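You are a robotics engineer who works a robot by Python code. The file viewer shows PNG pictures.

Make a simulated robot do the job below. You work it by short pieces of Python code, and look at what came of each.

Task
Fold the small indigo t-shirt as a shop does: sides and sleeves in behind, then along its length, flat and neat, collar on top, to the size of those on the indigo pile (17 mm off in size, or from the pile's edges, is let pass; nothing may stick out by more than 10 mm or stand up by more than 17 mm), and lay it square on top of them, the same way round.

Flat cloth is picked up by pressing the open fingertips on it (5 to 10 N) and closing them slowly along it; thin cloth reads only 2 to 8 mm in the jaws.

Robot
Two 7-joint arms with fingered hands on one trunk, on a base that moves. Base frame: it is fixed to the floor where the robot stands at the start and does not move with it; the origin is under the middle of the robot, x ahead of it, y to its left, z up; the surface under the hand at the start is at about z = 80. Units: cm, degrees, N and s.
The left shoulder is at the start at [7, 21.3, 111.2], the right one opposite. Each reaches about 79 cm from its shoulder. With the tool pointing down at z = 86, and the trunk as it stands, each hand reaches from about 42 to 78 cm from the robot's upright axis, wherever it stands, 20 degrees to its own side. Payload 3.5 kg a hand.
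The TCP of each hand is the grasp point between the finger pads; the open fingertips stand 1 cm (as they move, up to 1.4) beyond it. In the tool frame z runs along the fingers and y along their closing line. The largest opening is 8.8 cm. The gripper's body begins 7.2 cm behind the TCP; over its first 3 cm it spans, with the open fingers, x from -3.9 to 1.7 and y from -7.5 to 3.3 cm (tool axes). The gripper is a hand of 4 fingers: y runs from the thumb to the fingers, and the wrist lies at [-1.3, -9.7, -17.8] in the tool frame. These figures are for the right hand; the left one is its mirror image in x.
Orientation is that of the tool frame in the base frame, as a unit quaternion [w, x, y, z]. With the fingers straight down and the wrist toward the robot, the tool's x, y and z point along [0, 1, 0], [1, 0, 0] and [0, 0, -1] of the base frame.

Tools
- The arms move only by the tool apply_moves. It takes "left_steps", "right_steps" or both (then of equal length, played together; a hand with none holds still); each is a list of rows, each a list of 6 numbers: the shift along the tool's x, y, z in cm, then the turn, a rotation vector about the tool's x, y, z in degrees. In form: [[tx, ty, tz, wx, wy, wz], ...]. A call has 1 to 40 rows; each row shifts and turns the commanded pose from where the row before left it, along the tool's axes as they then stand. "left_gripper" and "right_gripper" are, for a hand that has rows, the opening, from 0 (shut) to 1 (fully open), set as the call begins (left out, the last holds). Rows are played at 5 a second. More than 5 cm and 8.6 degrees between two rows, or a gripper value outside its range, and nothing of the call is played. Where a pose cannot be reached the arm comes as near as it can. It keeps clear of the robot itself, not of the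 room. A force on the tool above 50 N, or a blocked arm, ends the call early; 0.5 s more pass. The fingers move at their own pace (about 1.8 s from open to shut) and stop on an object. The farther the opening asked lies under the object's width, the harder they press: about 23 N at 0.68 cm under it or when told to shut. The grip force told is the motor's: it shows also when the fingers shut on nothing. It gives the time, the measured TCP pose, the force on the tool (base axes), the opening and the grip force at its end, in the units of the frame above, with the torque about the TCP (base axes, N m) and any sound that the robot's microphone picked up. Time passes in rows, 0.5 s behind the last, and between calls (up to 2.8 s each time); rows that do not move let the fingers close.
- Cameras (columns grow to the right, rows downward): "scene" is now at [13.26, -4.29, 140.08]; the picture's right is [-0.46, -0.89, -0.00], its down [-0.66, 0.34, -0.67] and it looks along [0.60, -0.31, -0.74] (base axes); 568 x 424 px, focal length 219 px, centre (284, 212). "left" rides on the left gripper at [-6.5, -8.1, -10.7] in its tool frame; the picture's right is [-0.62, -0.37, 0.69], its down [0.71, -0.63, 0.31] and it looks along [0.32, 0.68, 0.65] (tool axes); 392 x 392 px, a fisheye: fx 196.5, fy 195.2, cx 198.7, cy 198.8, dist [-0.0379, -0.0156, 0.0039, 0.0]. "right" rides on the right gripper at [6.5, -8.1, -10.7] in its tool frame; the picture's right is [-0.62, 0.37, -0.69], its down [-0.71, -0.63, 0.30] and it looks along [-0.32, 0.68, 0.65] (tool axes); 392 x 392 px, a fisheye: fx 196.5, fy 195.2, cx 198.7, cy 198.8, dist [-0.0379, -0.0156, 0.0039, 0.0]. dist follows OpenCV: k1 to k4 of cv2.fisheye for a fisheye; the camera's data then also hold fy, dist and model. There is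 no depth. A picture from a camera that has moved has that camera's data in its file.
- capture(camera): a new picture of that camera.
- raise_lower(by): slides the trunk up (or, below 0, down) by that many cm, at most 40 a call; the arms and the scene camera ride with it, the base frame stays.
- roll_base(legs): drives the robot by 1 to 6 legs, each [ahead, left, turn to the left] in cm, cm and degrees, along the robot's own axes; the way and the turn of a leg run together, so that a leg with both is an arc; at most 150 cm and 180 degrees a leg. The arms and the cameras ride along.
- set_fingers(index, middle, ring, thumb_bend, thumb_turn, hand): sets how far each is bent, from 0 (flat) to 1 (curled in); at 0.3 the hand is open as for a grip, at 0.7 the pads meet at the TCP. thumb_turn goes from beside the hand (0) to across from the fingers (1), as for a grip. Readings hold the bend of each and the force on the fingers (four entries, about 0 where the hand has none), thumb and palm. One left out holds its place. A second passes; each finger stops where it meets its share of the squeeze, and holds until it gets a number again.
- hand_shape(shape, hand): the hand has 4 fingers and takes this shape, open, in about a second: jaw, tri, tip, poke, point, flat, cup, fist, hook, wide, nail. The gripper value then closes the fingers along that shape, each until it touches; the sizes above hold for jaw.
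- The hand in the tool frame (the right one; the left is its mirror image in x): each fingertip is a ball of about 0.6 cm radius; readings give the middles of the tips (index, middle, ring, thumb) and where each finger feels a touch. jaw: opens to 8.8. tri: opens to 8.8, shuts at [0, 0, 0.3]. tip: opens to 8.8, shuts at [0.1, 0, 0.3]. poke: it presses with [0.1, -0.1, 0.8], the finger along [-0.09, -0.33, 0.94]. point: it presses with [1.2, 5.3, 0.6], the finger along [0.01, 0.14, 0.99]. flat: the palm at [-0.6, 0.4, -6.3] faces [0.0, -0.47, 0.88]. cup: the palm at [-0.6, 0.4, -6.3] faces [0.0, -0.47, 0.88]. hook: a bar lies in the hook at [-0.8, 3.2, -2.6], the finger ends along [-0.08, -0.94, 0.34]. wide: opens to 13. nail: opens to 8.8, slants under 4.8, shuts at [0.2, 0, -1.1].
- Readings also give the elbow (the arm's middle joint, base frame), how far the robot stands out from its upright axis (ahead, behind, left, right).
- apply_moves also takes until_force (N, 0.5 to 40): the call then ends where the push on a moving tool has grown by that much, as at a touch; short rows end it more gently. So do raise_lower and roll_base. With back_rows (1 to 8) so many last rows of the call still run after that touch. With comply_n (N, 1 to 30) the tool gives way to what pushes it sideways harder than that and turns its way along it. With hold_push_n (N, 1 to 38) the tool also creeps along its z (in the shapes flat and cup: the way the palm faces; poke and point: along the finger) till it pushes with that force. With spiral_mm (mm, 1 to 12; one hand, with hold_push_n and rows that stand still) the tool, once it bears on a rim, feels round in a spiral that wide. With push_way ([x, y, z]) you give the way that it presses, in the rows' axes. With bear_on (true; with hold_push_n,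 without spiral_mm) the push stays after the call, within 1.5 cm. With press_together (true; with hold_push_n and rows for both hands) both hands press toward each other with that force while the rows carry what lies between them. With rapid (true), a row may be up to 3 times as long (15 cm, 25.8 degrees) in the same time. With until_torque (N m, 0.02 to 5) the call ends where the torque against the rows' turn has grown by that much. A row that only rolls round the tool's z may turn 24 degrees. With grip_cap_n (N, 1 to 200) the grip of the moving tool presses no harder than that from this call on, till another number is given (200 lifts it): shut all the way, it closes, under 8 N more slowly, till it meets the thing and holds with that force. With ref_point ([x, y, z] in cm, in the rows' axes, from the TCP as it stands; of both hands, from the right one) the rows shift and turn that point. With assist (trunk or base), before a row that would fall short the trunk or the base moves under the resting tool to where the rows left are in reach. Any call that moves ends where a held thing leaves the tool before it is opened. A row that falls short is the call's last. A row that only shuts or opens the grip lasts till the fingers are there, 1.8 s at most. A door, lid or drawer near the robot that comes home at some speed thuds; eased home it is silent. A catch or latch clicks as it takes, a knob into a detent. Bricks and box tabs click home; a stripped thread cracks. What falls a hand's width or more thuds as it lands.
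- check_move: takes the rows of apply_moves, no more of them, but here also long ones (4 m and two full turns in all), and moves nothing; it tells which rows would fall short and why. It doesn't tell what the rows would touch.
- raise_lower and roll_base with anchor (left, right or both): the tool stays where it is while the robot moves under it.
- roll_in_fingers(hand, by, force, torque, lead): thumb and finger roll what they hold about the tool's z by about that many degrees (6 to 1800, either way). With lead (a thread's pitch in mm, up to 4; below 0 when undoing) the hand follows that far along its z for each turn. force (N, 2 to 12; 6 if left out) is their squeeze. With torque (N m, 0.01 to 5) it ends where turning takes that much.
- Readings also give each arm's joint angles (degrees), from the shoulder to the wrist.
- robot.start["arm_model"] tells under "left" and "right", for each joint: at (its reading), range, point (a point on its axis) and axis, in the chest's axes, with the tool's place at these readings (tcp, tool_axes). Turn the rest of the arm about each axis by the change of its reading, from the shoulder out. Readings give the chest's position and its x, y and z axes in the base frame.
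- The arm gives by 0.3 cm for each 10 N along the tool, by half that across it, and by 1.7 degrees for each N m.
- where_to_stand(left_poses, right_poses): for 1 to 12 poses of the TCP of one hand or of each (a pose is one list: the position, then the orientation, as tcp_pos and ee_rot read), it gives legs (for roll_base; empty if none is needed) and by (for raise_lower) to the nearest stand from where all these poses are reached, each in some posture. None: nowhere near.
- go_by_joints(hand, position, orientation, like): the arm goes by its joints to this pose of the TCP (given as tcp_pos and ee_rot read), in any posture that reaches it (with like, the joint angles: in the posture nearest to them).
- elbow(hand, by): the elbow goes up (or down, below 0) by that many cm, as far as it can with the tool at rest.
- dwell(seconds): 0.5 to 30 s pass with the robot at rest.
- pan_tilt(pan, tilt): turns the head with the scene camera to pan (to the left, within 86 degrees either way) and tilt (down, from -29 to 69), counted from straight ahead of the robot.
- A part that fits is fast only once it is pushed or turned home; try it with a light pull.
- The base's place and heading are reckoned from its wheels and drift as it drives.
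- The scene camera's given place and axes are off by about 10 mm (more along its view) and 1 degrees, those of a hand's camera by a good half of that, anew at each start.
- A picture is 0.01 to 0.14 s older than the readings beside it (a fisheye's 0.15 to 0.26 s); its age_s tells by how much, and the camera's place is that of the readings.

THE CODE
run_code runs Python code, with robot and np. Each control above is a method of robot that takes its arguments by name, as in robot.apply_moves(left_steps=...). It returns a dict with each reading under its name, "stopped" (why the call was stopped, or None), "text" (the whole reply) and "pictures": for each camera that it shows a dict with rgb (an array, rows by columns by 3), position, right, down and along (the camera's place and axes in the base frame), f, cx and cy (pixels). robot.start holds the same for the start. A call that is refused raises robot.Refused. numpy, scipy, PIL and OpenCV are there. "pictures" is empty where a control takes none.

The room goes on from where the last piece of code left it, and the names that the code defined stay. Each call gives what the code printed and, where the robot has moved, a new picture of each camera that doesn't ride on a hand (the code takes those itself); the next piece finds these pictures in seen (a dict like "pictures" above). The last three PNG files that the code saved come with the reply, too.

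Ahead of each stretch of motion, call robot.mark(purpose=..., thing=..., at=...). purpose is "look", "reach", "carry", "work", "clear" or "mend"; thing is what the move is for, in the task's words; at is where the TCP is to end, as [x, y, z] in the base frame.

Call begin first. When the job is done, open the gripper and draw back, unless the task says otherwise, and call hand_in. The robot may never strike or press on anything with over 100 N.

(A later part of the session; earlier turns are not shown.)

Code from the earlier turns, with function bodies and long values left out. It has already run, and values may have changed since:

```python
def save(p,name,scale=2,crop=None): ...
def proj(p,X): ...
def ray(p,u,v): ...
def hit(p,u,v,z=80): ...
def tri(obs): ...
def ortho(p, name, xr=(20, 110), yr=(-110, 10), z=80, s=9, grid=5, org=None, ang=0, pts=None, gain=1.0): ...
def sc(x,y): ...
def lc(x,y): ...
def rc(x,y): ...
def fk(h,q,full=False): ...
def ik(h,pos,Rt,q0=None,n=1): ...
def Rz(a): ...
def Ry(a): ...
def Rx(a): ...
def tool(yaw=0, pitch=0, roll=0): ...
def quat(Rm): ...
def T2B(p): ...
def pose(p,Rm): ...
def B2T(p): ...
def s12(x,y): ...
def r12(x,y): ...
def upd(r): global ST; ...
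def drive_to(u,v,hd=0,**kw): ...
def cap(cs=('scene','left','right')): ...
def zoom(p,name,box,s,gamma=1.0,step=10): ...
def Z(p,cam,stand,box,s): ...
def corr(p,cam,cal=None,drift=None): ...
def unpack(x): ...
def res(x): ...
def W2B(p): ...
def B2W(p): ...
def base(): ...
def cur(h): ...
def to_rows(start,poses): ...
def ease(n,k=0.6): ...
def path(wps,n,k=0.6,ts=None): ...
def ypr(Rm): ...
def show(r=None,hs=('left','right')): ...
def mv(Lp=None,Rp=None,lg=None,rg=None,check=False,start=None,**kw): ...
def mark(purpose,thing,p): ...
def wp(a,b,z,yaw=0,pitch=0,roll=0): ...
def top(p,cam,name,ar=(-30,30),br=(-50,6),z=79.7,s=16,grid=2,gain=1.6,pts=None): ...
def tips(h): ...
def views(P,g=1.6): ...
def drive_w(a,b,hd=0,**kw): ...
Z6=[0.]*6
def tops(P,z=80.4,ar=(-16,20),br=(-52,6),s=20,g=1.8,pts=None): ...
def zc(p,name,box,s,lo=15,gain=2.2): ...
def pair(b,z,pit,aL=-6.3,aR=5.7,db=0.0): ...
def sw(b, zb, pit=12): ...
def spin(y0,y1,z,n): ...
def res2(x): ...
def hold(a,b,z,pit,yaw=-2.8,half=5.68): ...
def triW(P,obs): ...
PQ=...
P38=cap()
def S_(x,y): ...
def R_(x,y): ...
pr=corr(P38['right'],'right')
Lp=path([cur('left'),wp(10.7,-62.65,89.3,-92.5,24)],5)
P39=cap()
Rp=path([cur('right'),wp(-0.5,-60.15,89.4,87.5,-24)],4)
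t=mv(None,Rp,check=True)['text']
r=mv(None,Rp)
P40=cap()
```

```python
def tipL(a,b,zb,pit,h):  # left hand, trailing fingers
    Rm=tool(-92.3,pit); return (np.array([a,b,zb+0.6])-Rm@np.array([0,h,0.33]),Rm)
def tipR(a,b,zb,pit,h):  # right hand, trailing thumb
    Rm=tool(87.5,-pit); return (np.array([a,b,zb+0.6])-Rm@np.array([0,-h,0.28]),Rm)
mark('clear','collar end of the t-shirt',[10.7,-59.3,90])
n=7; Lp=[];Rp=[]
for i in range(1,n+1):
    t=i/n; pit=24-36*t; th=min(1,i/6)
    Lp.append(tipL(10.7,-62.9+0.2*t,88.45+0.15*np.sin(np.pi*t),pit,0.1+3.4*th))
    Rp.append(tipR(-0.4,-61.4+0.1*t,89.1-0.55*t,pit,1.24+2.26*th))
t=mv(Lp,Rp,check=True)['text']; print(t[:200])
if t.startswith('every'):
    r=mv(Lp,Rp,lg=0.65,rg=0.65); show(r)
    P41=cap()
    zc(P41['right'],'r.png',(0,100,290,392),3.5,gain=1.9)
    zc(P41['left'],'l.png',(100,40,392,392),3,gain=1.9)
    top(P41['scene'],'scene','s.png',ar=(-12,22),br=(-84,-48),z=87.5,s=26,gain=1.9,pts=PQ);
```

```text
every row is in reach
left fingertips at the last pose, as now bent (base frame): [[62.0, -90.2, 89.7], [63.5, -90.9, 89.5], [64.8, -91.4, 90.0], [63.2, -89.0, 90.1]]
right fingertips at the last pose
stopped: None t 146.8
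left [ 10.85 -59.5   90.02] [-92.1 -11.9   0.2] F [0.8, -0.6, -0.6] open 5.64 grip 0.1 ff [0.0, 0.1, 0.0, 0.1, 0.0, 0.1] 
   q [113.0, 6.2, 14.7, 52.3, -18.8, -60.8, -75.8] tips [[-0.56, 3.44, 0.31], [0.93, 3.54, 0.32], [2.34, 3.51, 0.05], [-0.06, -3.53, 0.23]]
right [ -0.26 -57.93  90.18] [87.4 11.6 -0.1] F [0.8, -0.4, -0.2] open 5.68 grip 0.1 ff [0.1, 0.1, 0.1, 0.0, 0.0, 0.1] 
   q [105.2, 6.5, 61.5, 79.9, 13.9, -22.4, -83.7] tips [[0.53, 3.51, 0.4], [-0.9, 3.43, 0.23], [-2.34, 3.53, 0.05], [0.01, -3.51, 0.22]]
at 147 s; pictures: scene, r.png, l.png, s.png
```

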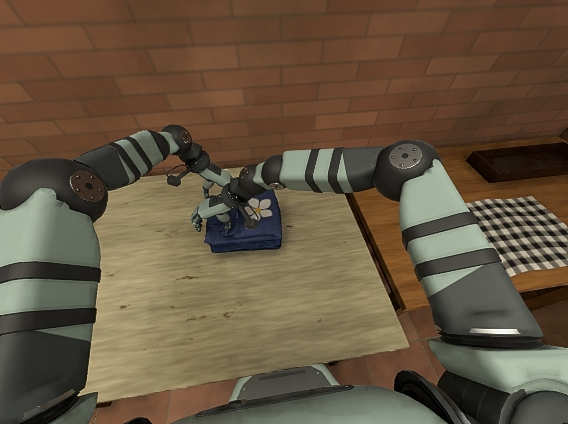

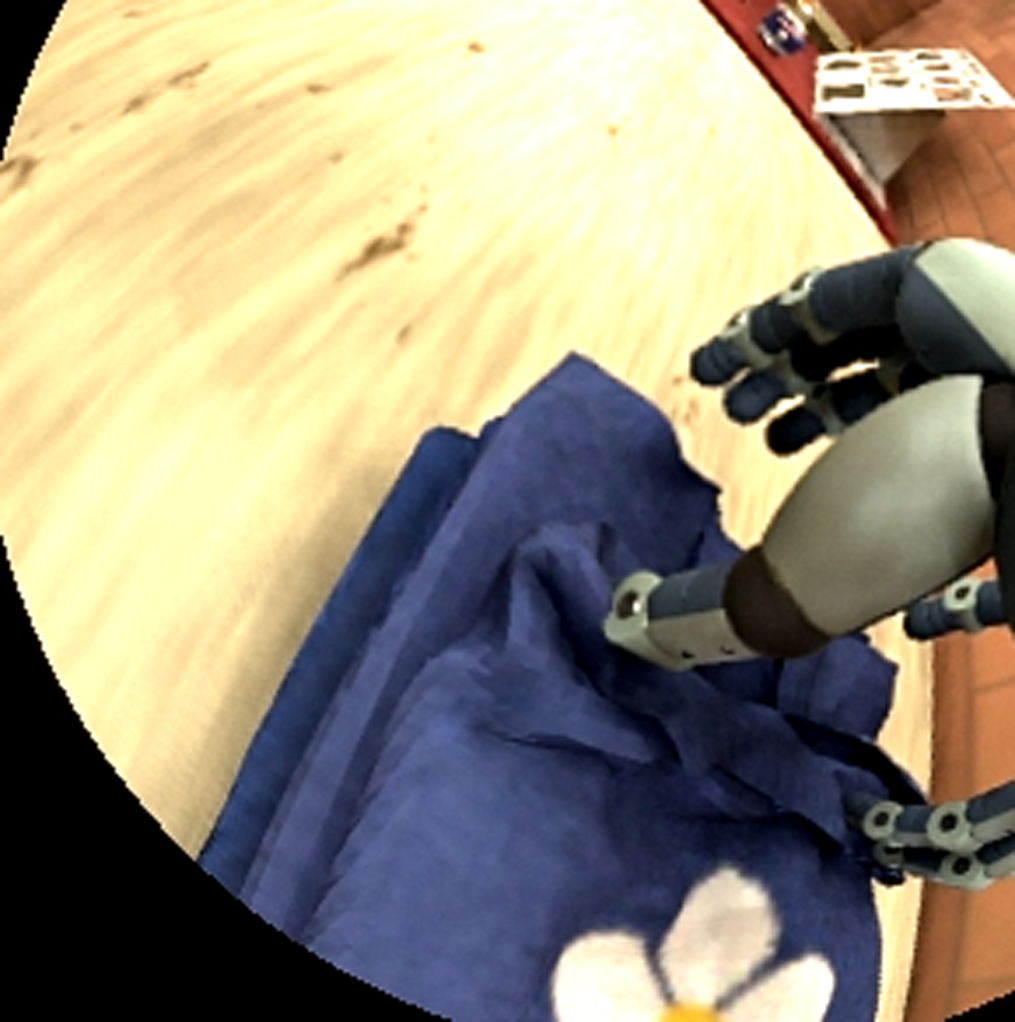

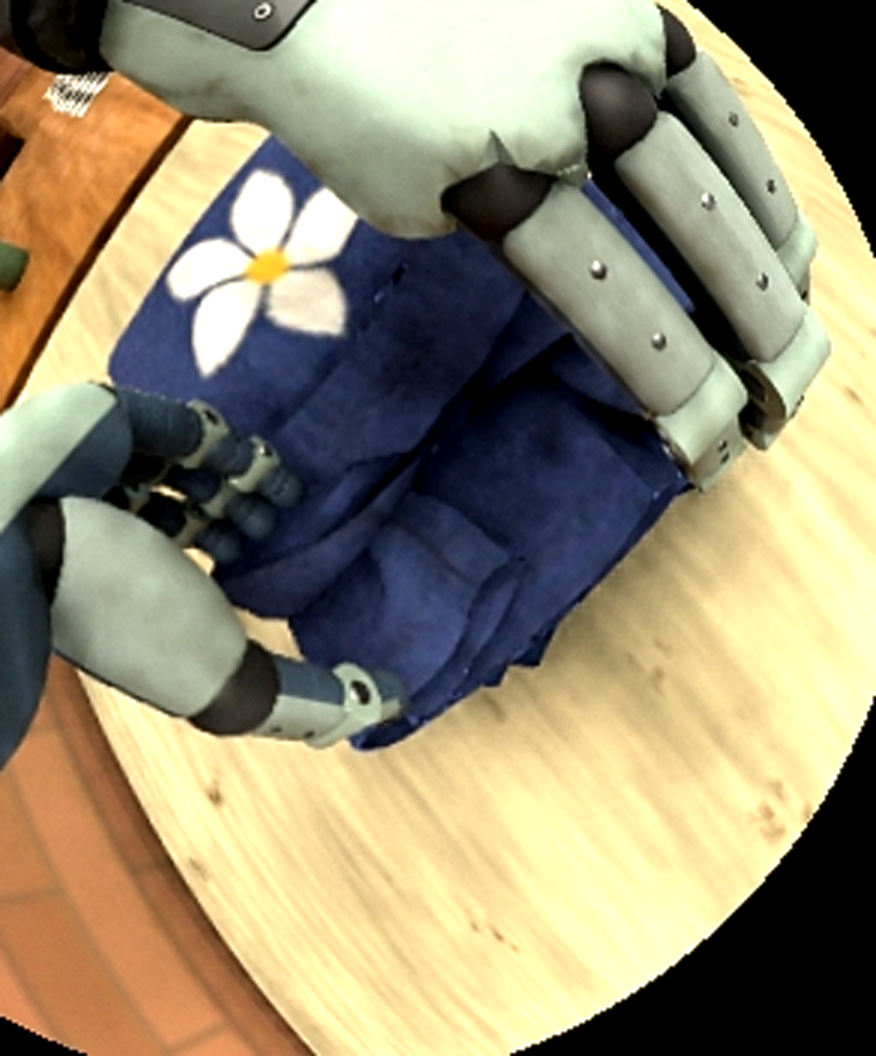

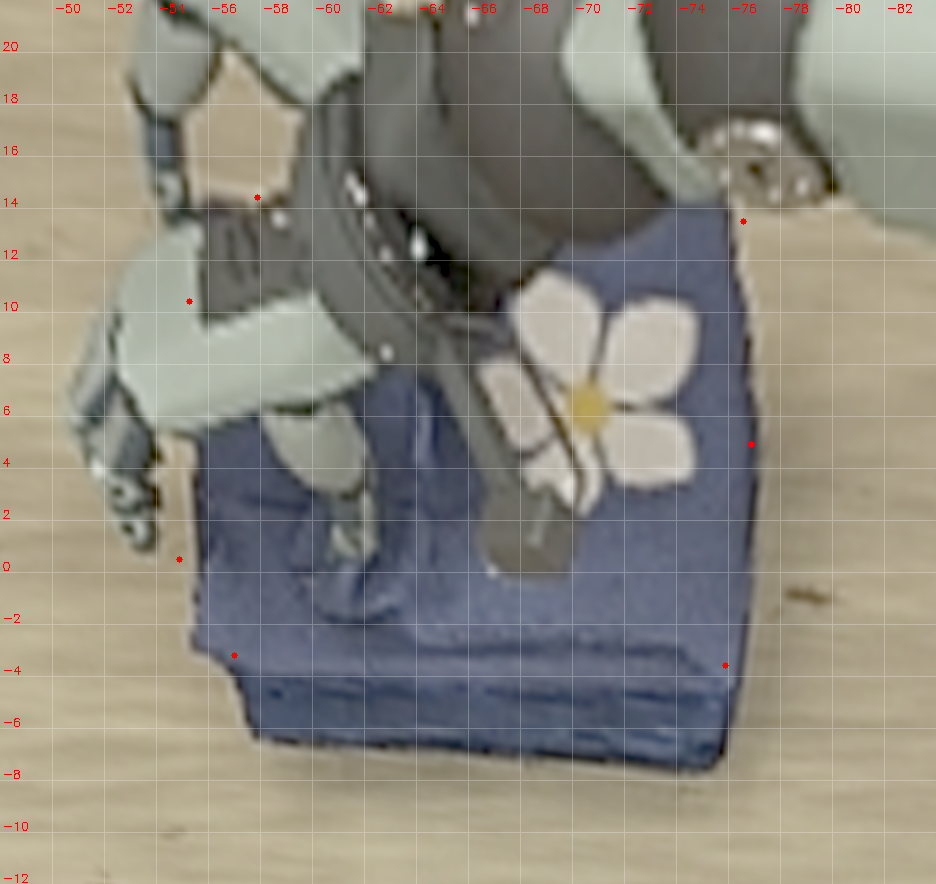

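```python
P41=cap()
top(P41['left'],'left','l.png',ar=(-8,18),br=(-80,-50),z=86.3,s=34,gain=2.3,pts=PQ);
top(P41['right'],'right','r.png',ar=(-8,18),br=(-80,-50),z=86.3,s=34,gain=2.3,pts=PQ);
top(P41['scene'],'scene','s.png',ar=(-8,18),br=(-80,-50),z=86.3,s=34,gain=2.3,pts=PQ);
for c in P41: print(c,B2W(corr(P41[c],c)['position']).round(1))
```

```text
scene [-36.  -73.2 139.5]
left [  4.6 -53.2 102.3]
right [ -7.5 -68.3  99.1]
at 147 s; pictures: l.png, r.png, s.png
```

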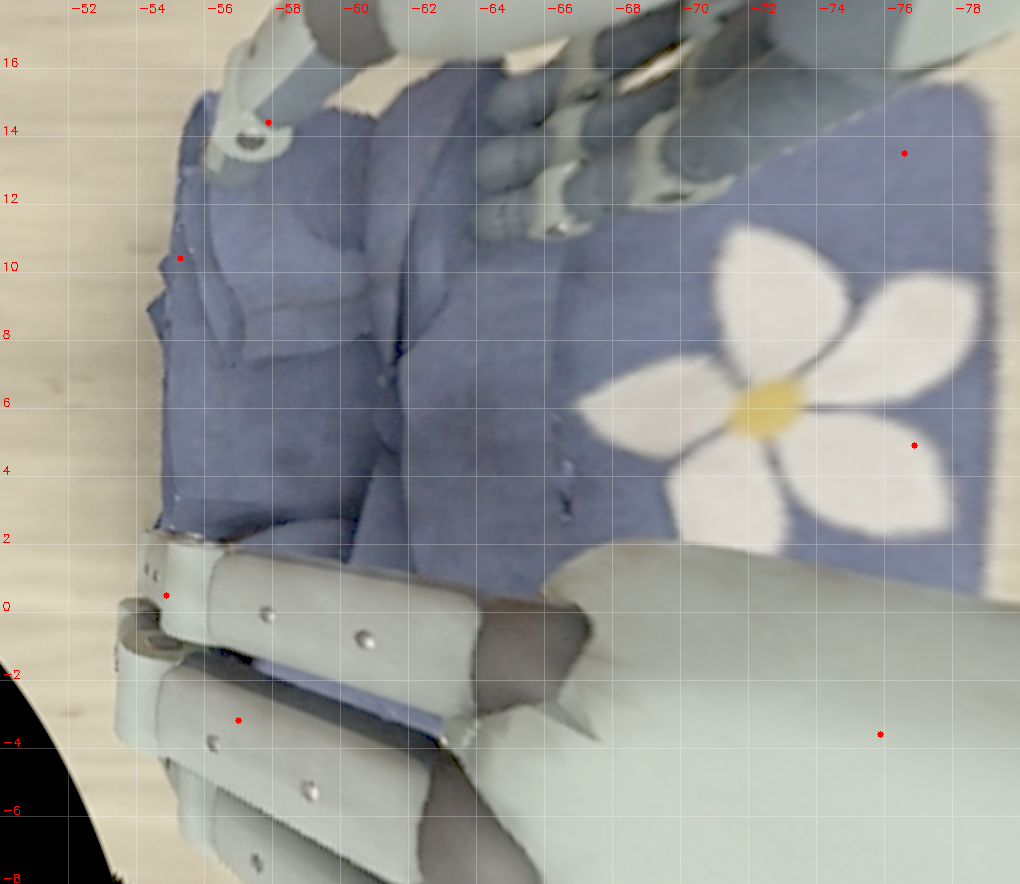

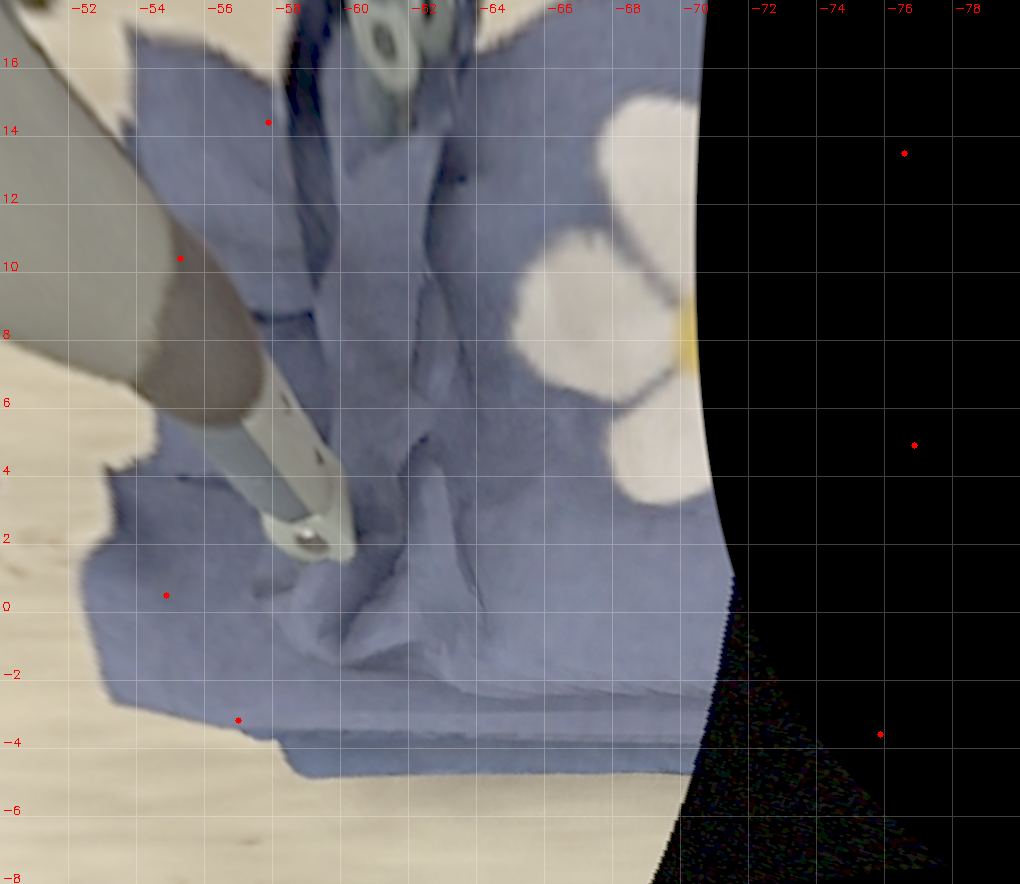

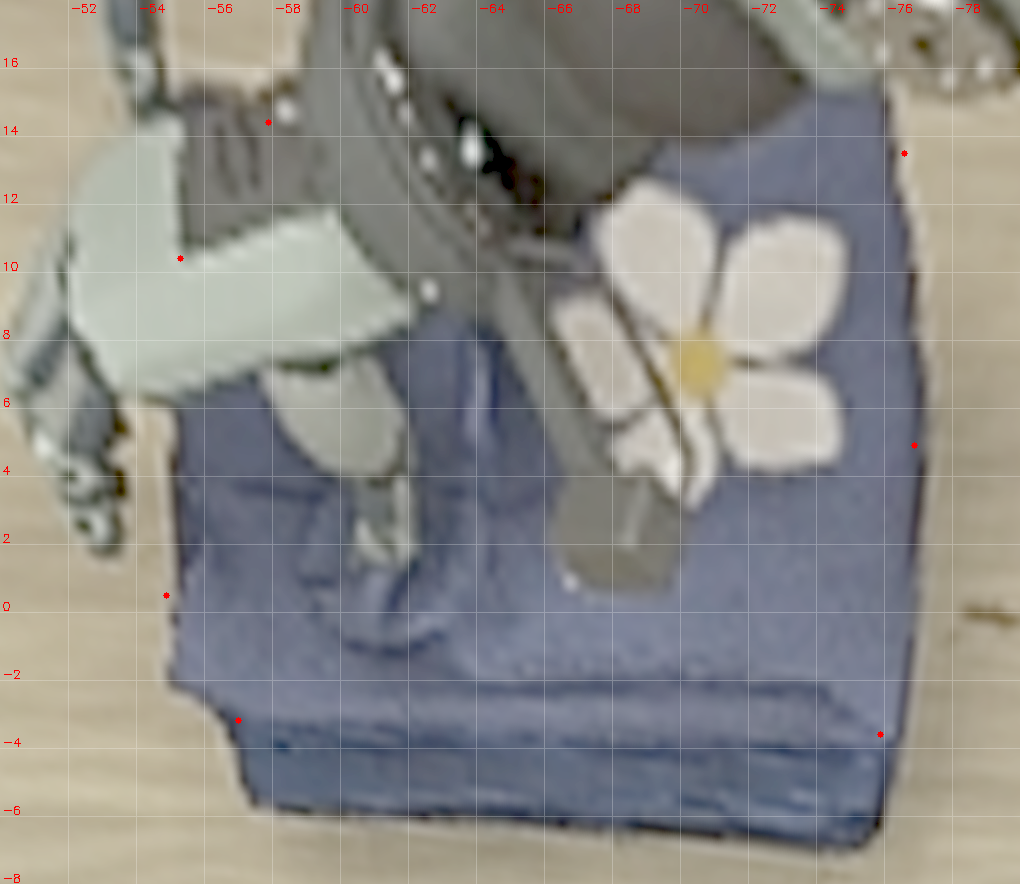

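```python
mark('work','collar of the t-shirt',[10.8,-50.5,92])
Lp=path([cur('left'),tipL(10.7,-62.2,87.9,-12,3.5),tipL(10.8,-59.5,87.5,-12,3.5),tipL(10.85,-56.0,87.4,-12,3.5),tipL(10.9,-54.3,88.2,-12,3.5),tipL(10.9,-54.0,90.5,-12,3.5)],16,k=0.3,ts=[0,0.1,0.35,0.68,0.85,1])
Rp=path([cur('right'),tipR(-0.3,-61.0,87.9,-12,3.5),tipR(-0.2,-58.8,87.5,-12,3.5),tipR(-0.1,-55.6,87.4,-12,3.5),tipR(0,-54.0,88.3,-12,3.5),tipR(0,-53.7,90.5,-12,3.5)],16,k=0.3,ts=[0,0.1,0.35,0.68,0.85,1])
t=mv(Lp,Rp,check=True)['text']; print(t[:200])
if t.startswith('every'):
    r=mv(Lp,Rp); show(r)
    P42=cap()
    tops(P42,z=86.6,ar=(-8,18),br=(-80,-50),s=34,g=2.3,pts=PQ)
    for c in P42: print(c,B2W(corr(P42[c],c)['position']).round(1))
```

```text
every row is in reach
left fingertips at the last pose, as now bent (base frame): [[64.5, -85.2, 91.1], [65.7, -85.9, 91.1], [66.9, -86.5, 91.3], [67.9, -79.4, 92.7]]
right fingertips at the last pose
stopped: None t 150.5
left [ 11.13 -50.5   92.21] [-92.3 -11.9   0.1] F [0.7, 0.1, -0.9] open 5.64 grip 0.0 ff [0.0, 0.1, 0.0, 0.0, 0.0, 0.1] 
   q [113.7, 14.7, 11.7, 48.4, -22.5, -68.5, -80.0] tips [[-0.56, 3.44, 0.31], [0.93, 3.54, 0.32], [2.34, 3.51, 0.05], [-0.06, -3.53, 0.23]]
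right [ 5.000e-02 -5.042e+01  9.212e+01] [87.4 11.9 -0. ] F [0.6, 0.5, 0.3] open 5.69 grip 0.1 ff [0.0, 0.0, 0.0, 0.0, 0.0, 0.0] 
   q [104.8, -7.2, 63.0, 64.9, 14.6, -26.3, -78.6] tips [[0.53, 3.51, 0.4], [-0.9, 3.43, 0.23], [-2.34, 3.53, 0.05], [0.01, -3.51, 0.22]]
scene [-36.  -73.2 139.5]
left [  4.8 -44.3 104.5]
right [ -7.1 -60.7 101.1]
at 150 s; pictures: scene, s.png, l.png, r.png
```

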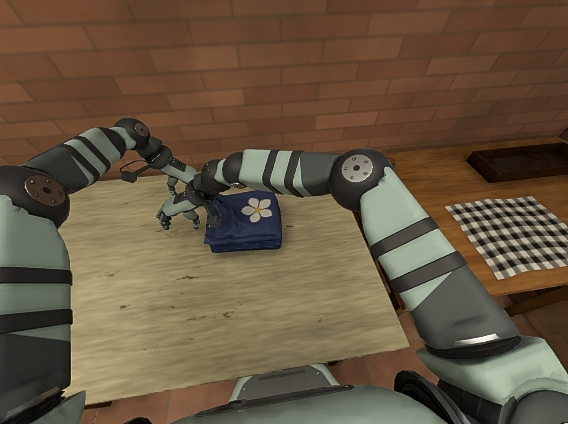

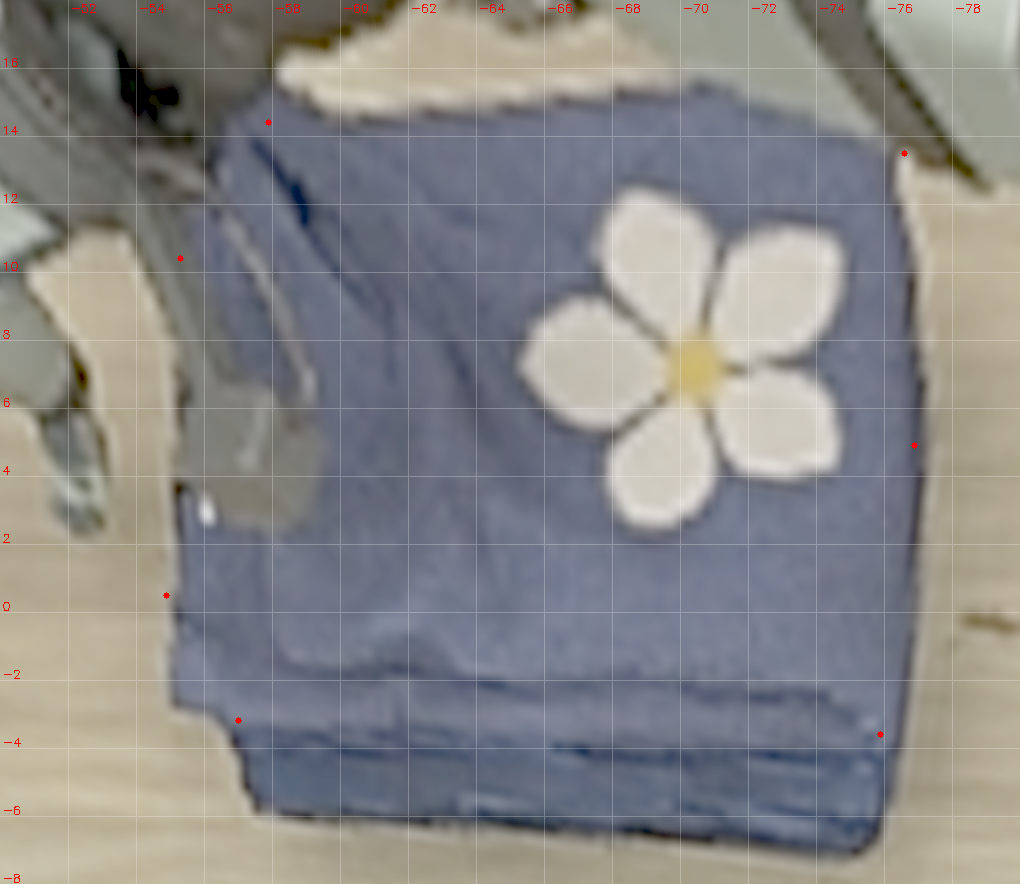

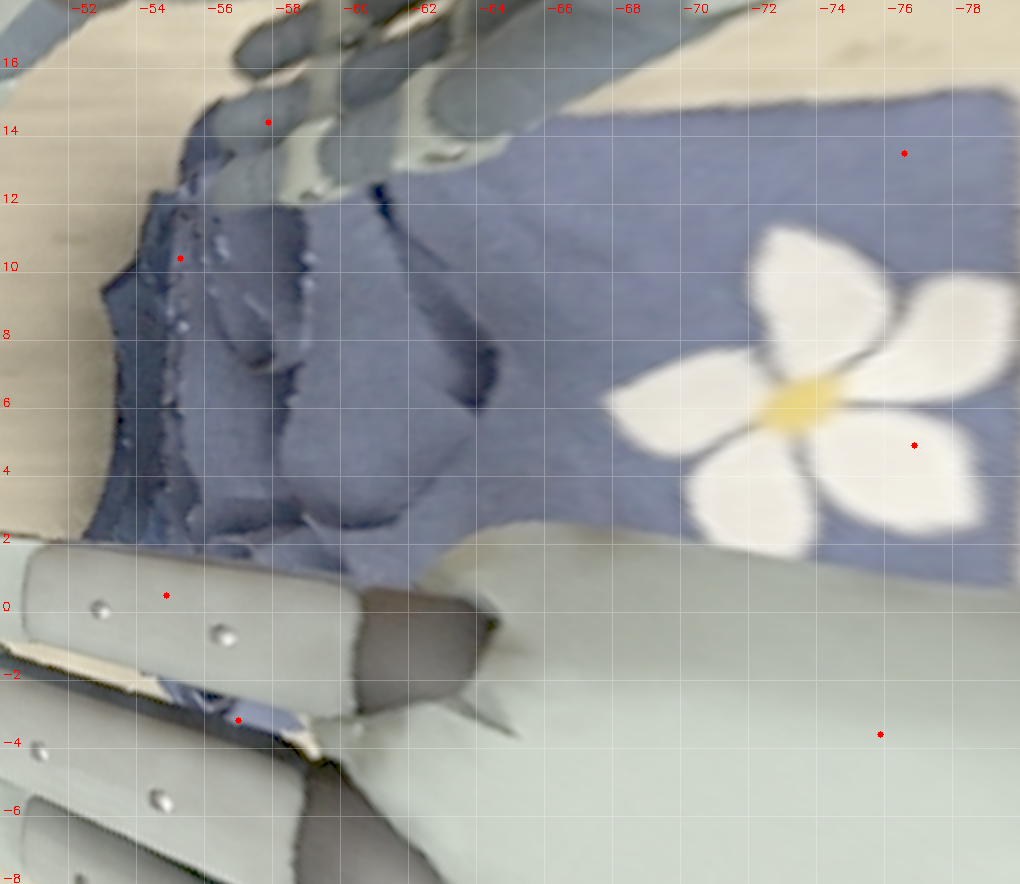

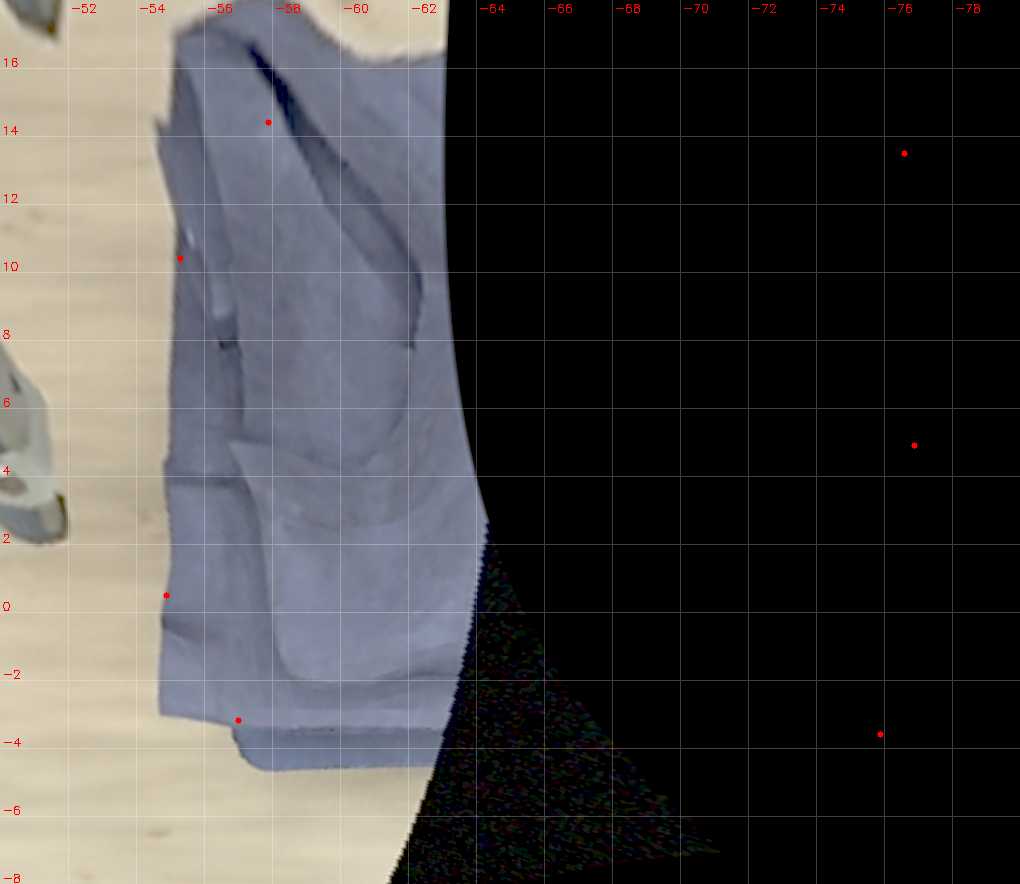

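```python
P42=cap()
zc(P42['right'],'r.png',(0,180,260,392),4.2,gain=2.2)
zc(P42['left'],'l.png',(140,90,280,230),7.5,gain=2.3)
zc(P42['scene'],'s.png',(195,180,295,260),11,gain=2.1)
```

```text
at 150 s; pictures: r.png, l.png, s.png
```

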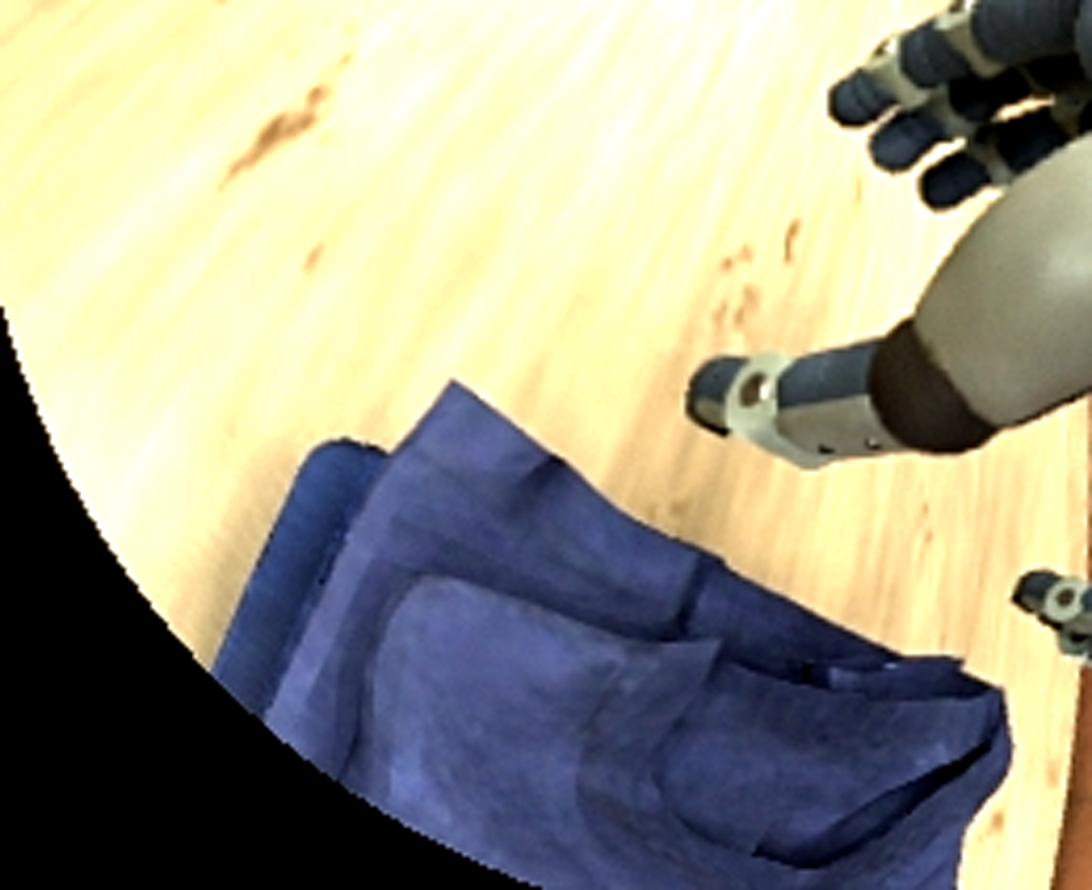

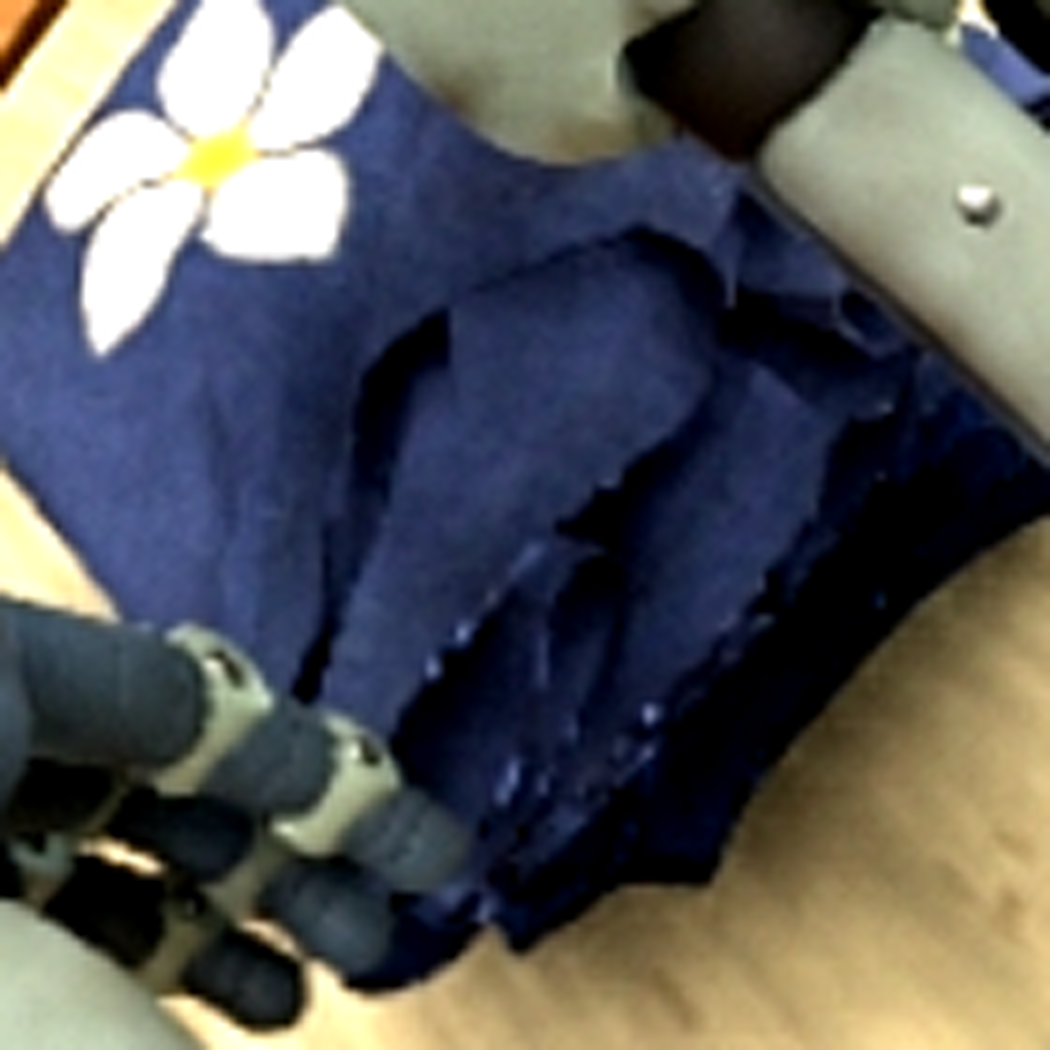

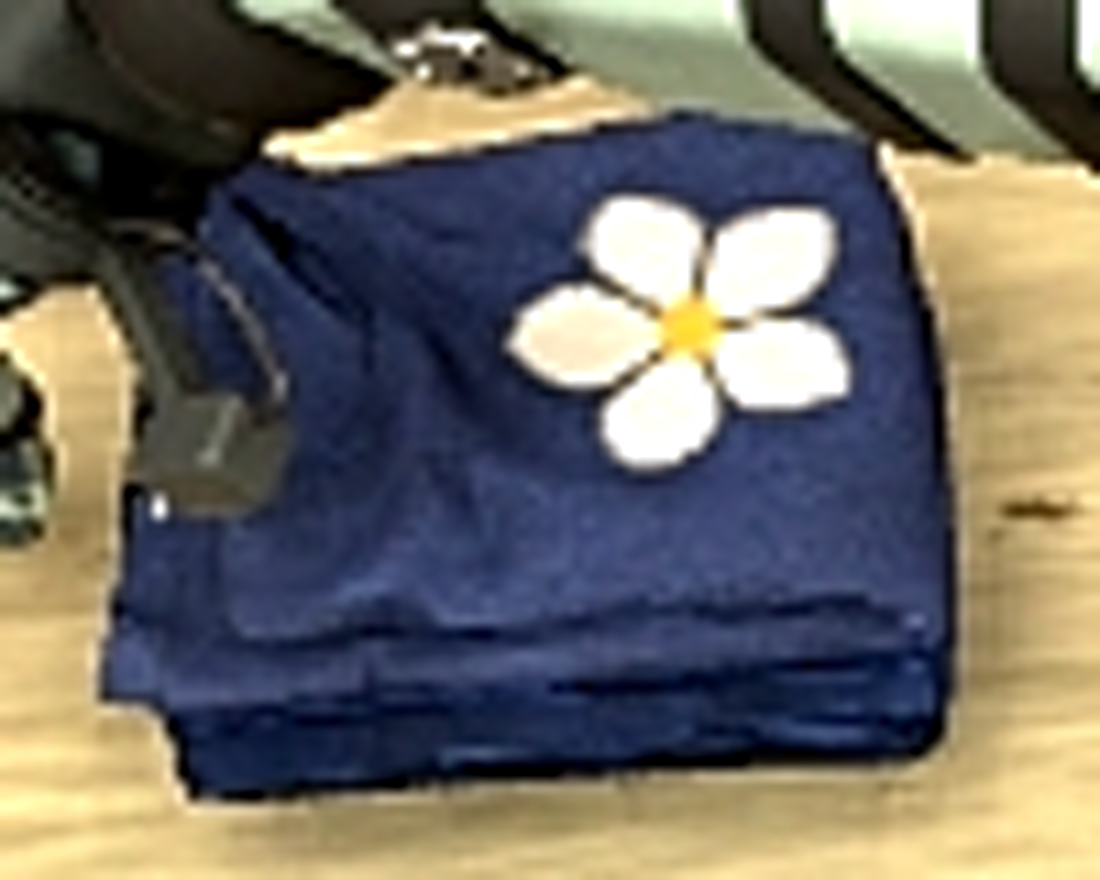

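```python
def S_(x,y): return ('scene',195+x/11,180+y/11)
def R_(x,y): return ('right',x/4.2,180+y/4.2)
def L_(x,y): return ('left',140+x/7.5,90+y/7.5)
for k,o in {'flower':[S_(692,328),L_(217,160)],'pet_collar':[S_(503,343),L_(345,255)],'pet_far':[S_(600,198),L_(100,355)],'pet_farfold':[S_(830,215),L_(58,228)],
 'near collar pt':[R_(720,640),L_(733,305)],'neck notch':[R_(755,853),L_(448,310)],'far collar pt':[R_(1003,690),S_(200,232)],'gap end':[R_(985,745),S_(232,198)],
 'near hem corner':[R_(454,379),S_(102,695)],'near shoulder':[R_(400,590),S_(240,630)],'hemflap':[R_(700,550),L_(890,410)],'farflap':[R_(808,670),L_(605,552)]}.items():
    print(k,*triW(P42,o))
```

```text
flower [  5.93 -70.6   88.28] [array([ 0.1, -0.4]), array([ 0.7, -0.2])]
pet_collar [  6.02 -65.42  88.17] [array([-0. ,  0.1]), array([-0.3,  0.1])]
pet_far [ 10.23 -68.37  89.22] [array([ 0.1, -0.5]), array([ 1. , -0.3])]
pet_farfold [  9.41 -74.69  88.31] [array([ 0. , -0.2]), array([ 0.4, -0.1])]
near collar pt [  3.11 -57.27  88.74] [array([-0.7, -0.8]), array([-0.9,  0.1])]
neck notch [  5.66 -61.88  88.59] [array([-0.5, -0.4]), array([-0.4, -0. ])]
far collar pt [  7.67 -57.76  92.16] [array([-1.6,  4.9]), array([-1.8,  0. ])]
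gap end [ 10.7  -58.27  90.1 ] [array([-0.7,  1. ]), array([-0.5, -0.1])]
near hem corner [ -3.42 -55.38  87.97] [array([-1.3,  1.3]), array([-0.5, -0.1])]
near shoulder [ -3.25 -59.35  89.82] [array([-0.1, -0.9]), array([ 0.2, -0.1])]
hemflap [  2.96 -55.12  87.43] [array([-1. , -1.4]), array([-1.4,  0.2])]
farflap [  6.91 -56.95  87.69] [array([0.8, 0.7]), array([ 1., -0.])]
at 150 s; pictures: none, as the robot has not moved
```

```python
mark('mend','collar of the t-shirt',[11.2,-55.3,88])
Lp=path([cur('left'),tipL(11.3,-57.5,90.6,-12,3.5),tipL(11.3,-59.3,89.3,-12,3.5),tipL(11.3,-59.3,87.0,-12,3.5)],10,k=0.4)
Rp=path([cur('right'),tipR(1.0,-58.0,90.6,-12,3.5),tipR(1.3,-60.0,89.3,-12,3.5),tipR(1.3,-60.0,87.0,-12,3.5)],10,k=0.4)
t=mv(Lp,Rp,check=True)['text']; print(t[:200])
if t.startswith('every'):
    r=mv(Lp,Rp); show(r)
    rows=[[0,0,0.2,0,0,0]]+[Z6]*4
    r=upd(robot.apply_moves(left_steps=rows,right_steps=rows,hold_push_n=2)); show(r); print(r.get('left_mean force'),r.get('right_mean force'))
    P43=cap()
    print([t.round(2) for t in tips('left')+tips('right')])
    tops(P43,z=86.6,ar=(-8,18),br=(-80,-50),s=34,g=2.3,pts=PQ)
```

```text
every row is in reach
left fingertips at the last pose, as now bent (base frame): [[62.5, -90.3, 87.6], [63.7, -91.0, 87.6], [65.0, -91.6, 87.8], [66.0, -84.5, 89.1]]
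right fingertips at the last pose
stopped: None t 152.9
left [ 11.38 -56.06  88.68] [-92.4 -11.7  -0.4] F [0.5, 0.1, 2.8] open 5.59 grip 0.0 ff [0.0, 0.1, 0.1, 0.0, 0.1, 0.0] 
   q [109.4, 9.1, 13.5, 47.8, -21.1, -63.4, -77.5] tips [[-0.56, 3.44, 0.31], [0.91, 3.39, 0.28], [2.34, 3.51, 0.05], [-0.06, -3.53, 0.23]]
right [  1.47 -56.63  88.65] [87.9 12.3 -0.1] F [-0.1, 0.1, 2.3] open 5.66 grip 0.0 ff [0.0, 0.1, 0.0, 0.1, 0.0, 0.1] 
   q [101.7, 2.2, 60.5, 71.1, 12.3, -25.7, -85.2] tips [[0.53, 3.51, 0.4], [-0.9, 3.43, 0.23], [-2.34, 3.53, 0.05], [0.01, -3.51, 0.22]]
stopped: None t 154.4
left [ 11.43 -55.98  88.75] [-92.4 -11.7  -0.4] F [-0.3, -0.1, 3.7] open 5.75 grip 0.1 ff [0.1, 0.1, 0.1, 0.1, 0.0, 0.0] 
   q [109.3, 9.1, 13.7, 47.6, -21.1, -63.6, -77.4] tips [[-0.52, 3.35, 0.39], [0.91, 3.39, 0.28], [2.34, 3.51, 0.05], [-0.06, -3.53, 0.23]]
right [  1.51 -56.64  88.66] [87.9 12.2 -0.1] F [0.6, 0.7, 2.7] open 5.67 grip 0.0 ff [0.0, 0.1, 0.1, 0.0, 0.0, 0.1] 
   q [101.8, 2.2, 60.4, 71.2, 12.3, -25.8, -85.1] tips [[0.53, 3.51, 0.4], [-0.9, 3.43, 0.23], [-2.34, 3.53, 0.05], [0.01, -3.51, 0.22]]
[-0.11, 0.23, 3.32] [0.21, 0.0, 3.76]
[array([ 10.77, -59.16,  87.69]), array([ 12.2 , -59.28,  87.78]), array([ 13.62, -59.5 ,  87.97]), array([ 11.52, -52.48,  89.24]), array([  1.11, -53.1 ,  89.01]), array([  2.53, -53.27,  89.16]), array([  3.97, -53.26,  89.36]), array([  1.37, -60.02,  87.71])]
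at 154 s; pictures: scene, s.png, l.png, r.png
```

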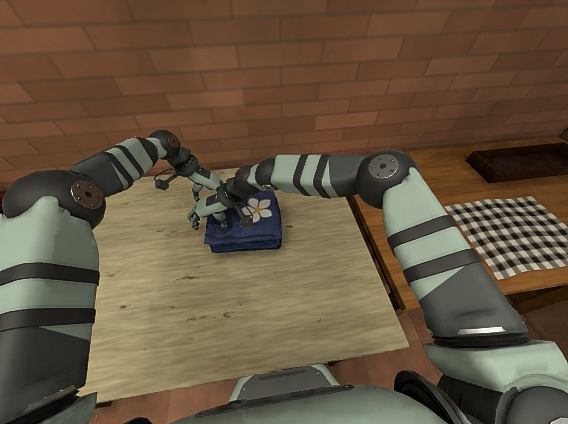

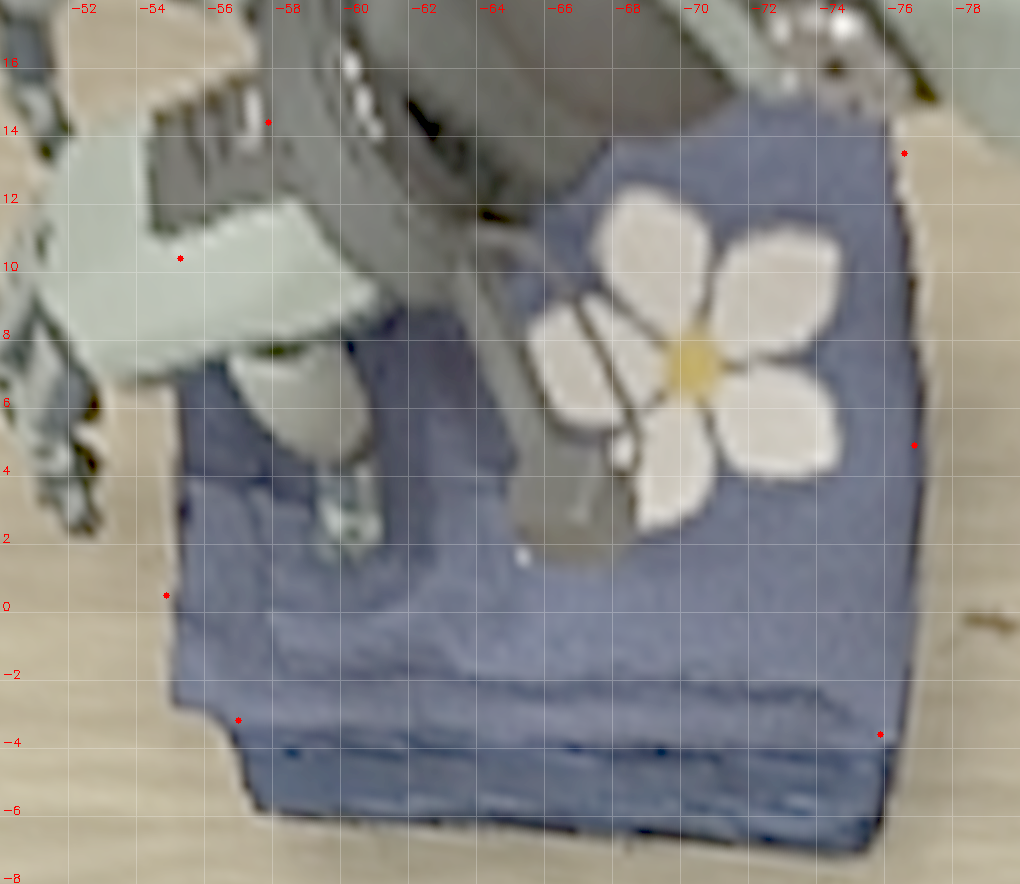

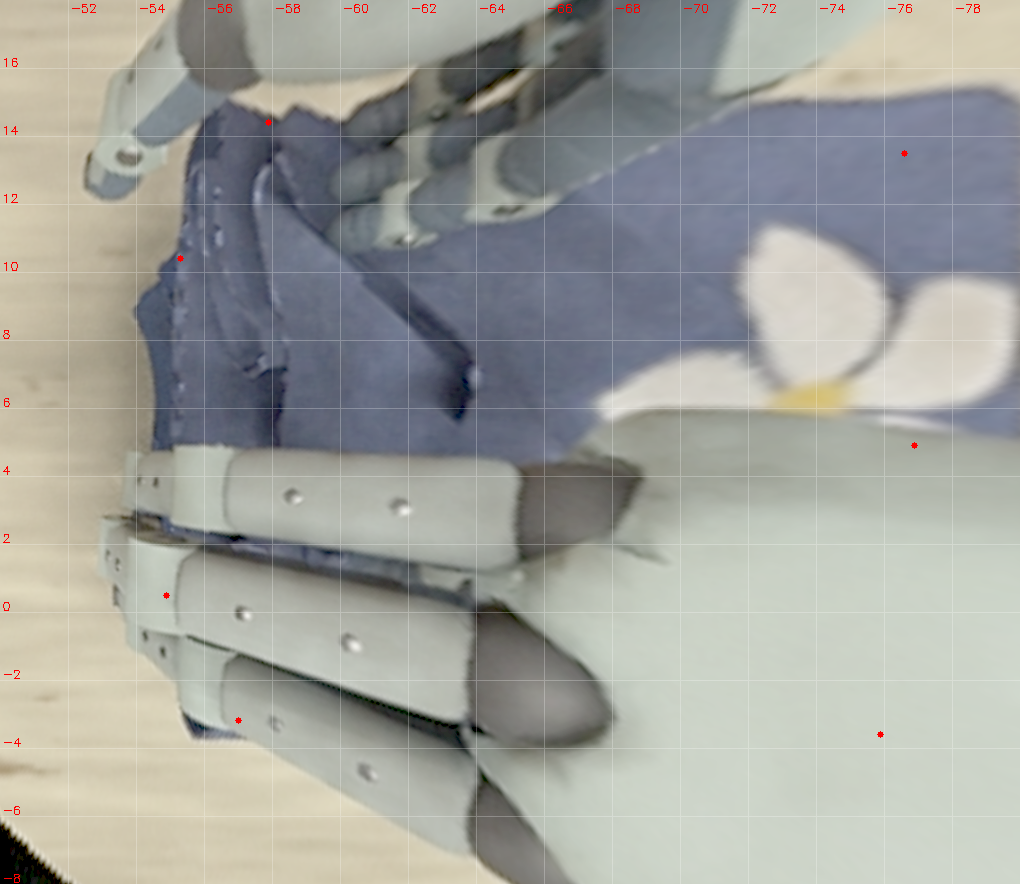

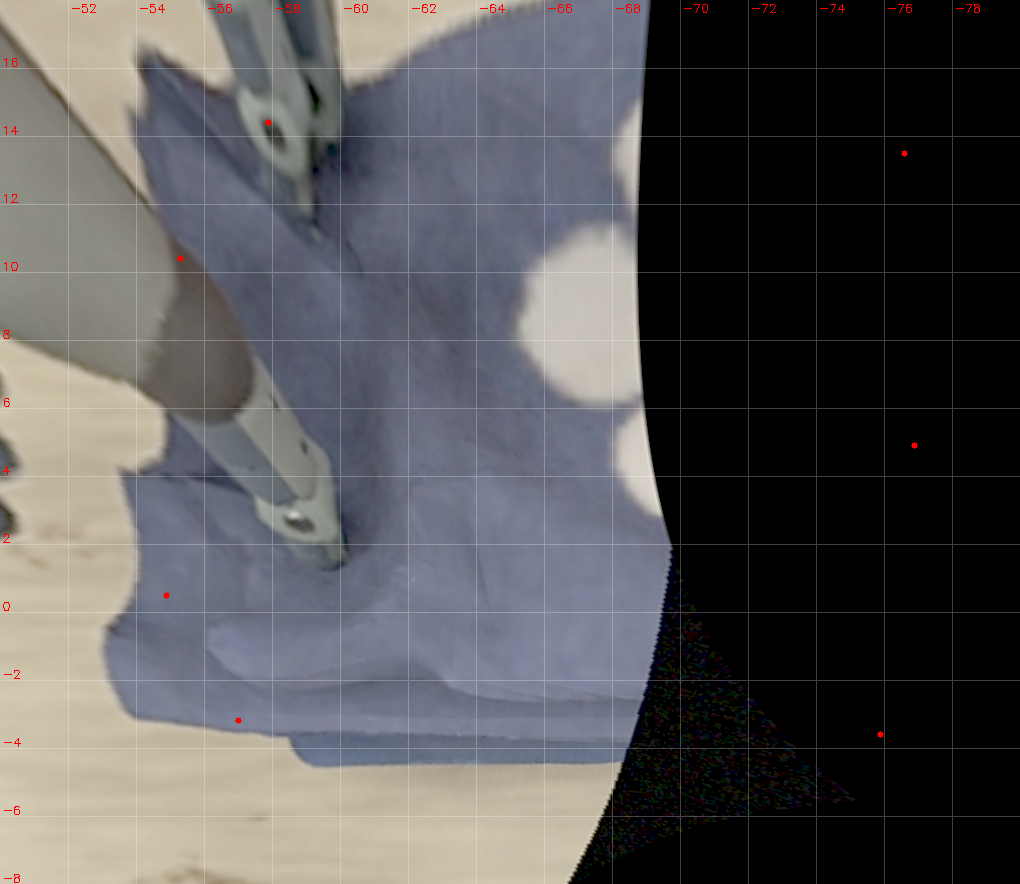

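```python
def drag(dL,dR,n,F=2):
    a={}
    for h,d in (('left',dL),('right',dR)):
        if d is None: continue
        p,Rm=cur(h); t=Rm.T@np.array([d[0],d[1],0.])/n
        a[h+'_steps']=[[float(t[0]),float(t[1]),float(t[2]),0,0,0]]*n
    return upd(robot.apply_moves(hold_push_n=F,**a))
r=drag((-0.6,0.9),(-0.8,1.3),5); show(r)
P44=cap()
print([t.round(2) for t in tips('left')+tips('right')])
tops(P44,z=86.6,ar=(-8,18),br=(-80,-50),s=34,g=2.3,pts=PQ)
```

```text
stopped: None t 155.9
left [ 10.64 -55.1   88.91] [-92.4 -11.9  -0.4] F [0.0, -1.2, 1.7] open 5.78 grip 0.1 ff [0.1, 0.0, 0.2, 0.1, 0.0, 0.1] 
   q [111.4, 10.1, 12.0, 51.4, -21.9, -62.0, -77.9] tips [[-0.52, 3.35, 0.39], [0.91, 3.49, 0.29], [2.34, 3.51, 0.05], [-0.06, -3.53, 0.23]]
right [  0.71 -55.55  88.78] [87.9 12.1 -0. ] F [0.1, -0.9, 1.3] open 5.74 grip 0.1 ff [0.0, 0.0, 0.0, 0.0, 0.0, 0.0] 
   q [102.0, 0.8, 60.9, 71.8, 12.5, -24.3, -83.9] tips [[0.53, 3.51, 0.4], [-0.9, 3.43, 0.23], [-2.34, 3.53, 0.05], [-0.02, -3.51, 0.3]]
[array([  9.98, -58.27,  87.84]), array([ 11.41, -58.49,  87.9 ]), array([ 12.83, -58.61,  88.12]), array([ 10.73, -51.6 ,  89.42]), array([  0.31, -52.01,  89.13]), array([  1.73, -52.18,  89.28]), array([  3.17, -52.18,  89.47]), array([  0.6 , -58.91,  87.75])]
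at 156 s; pictures: scene, s.png, l.png, r.png
```

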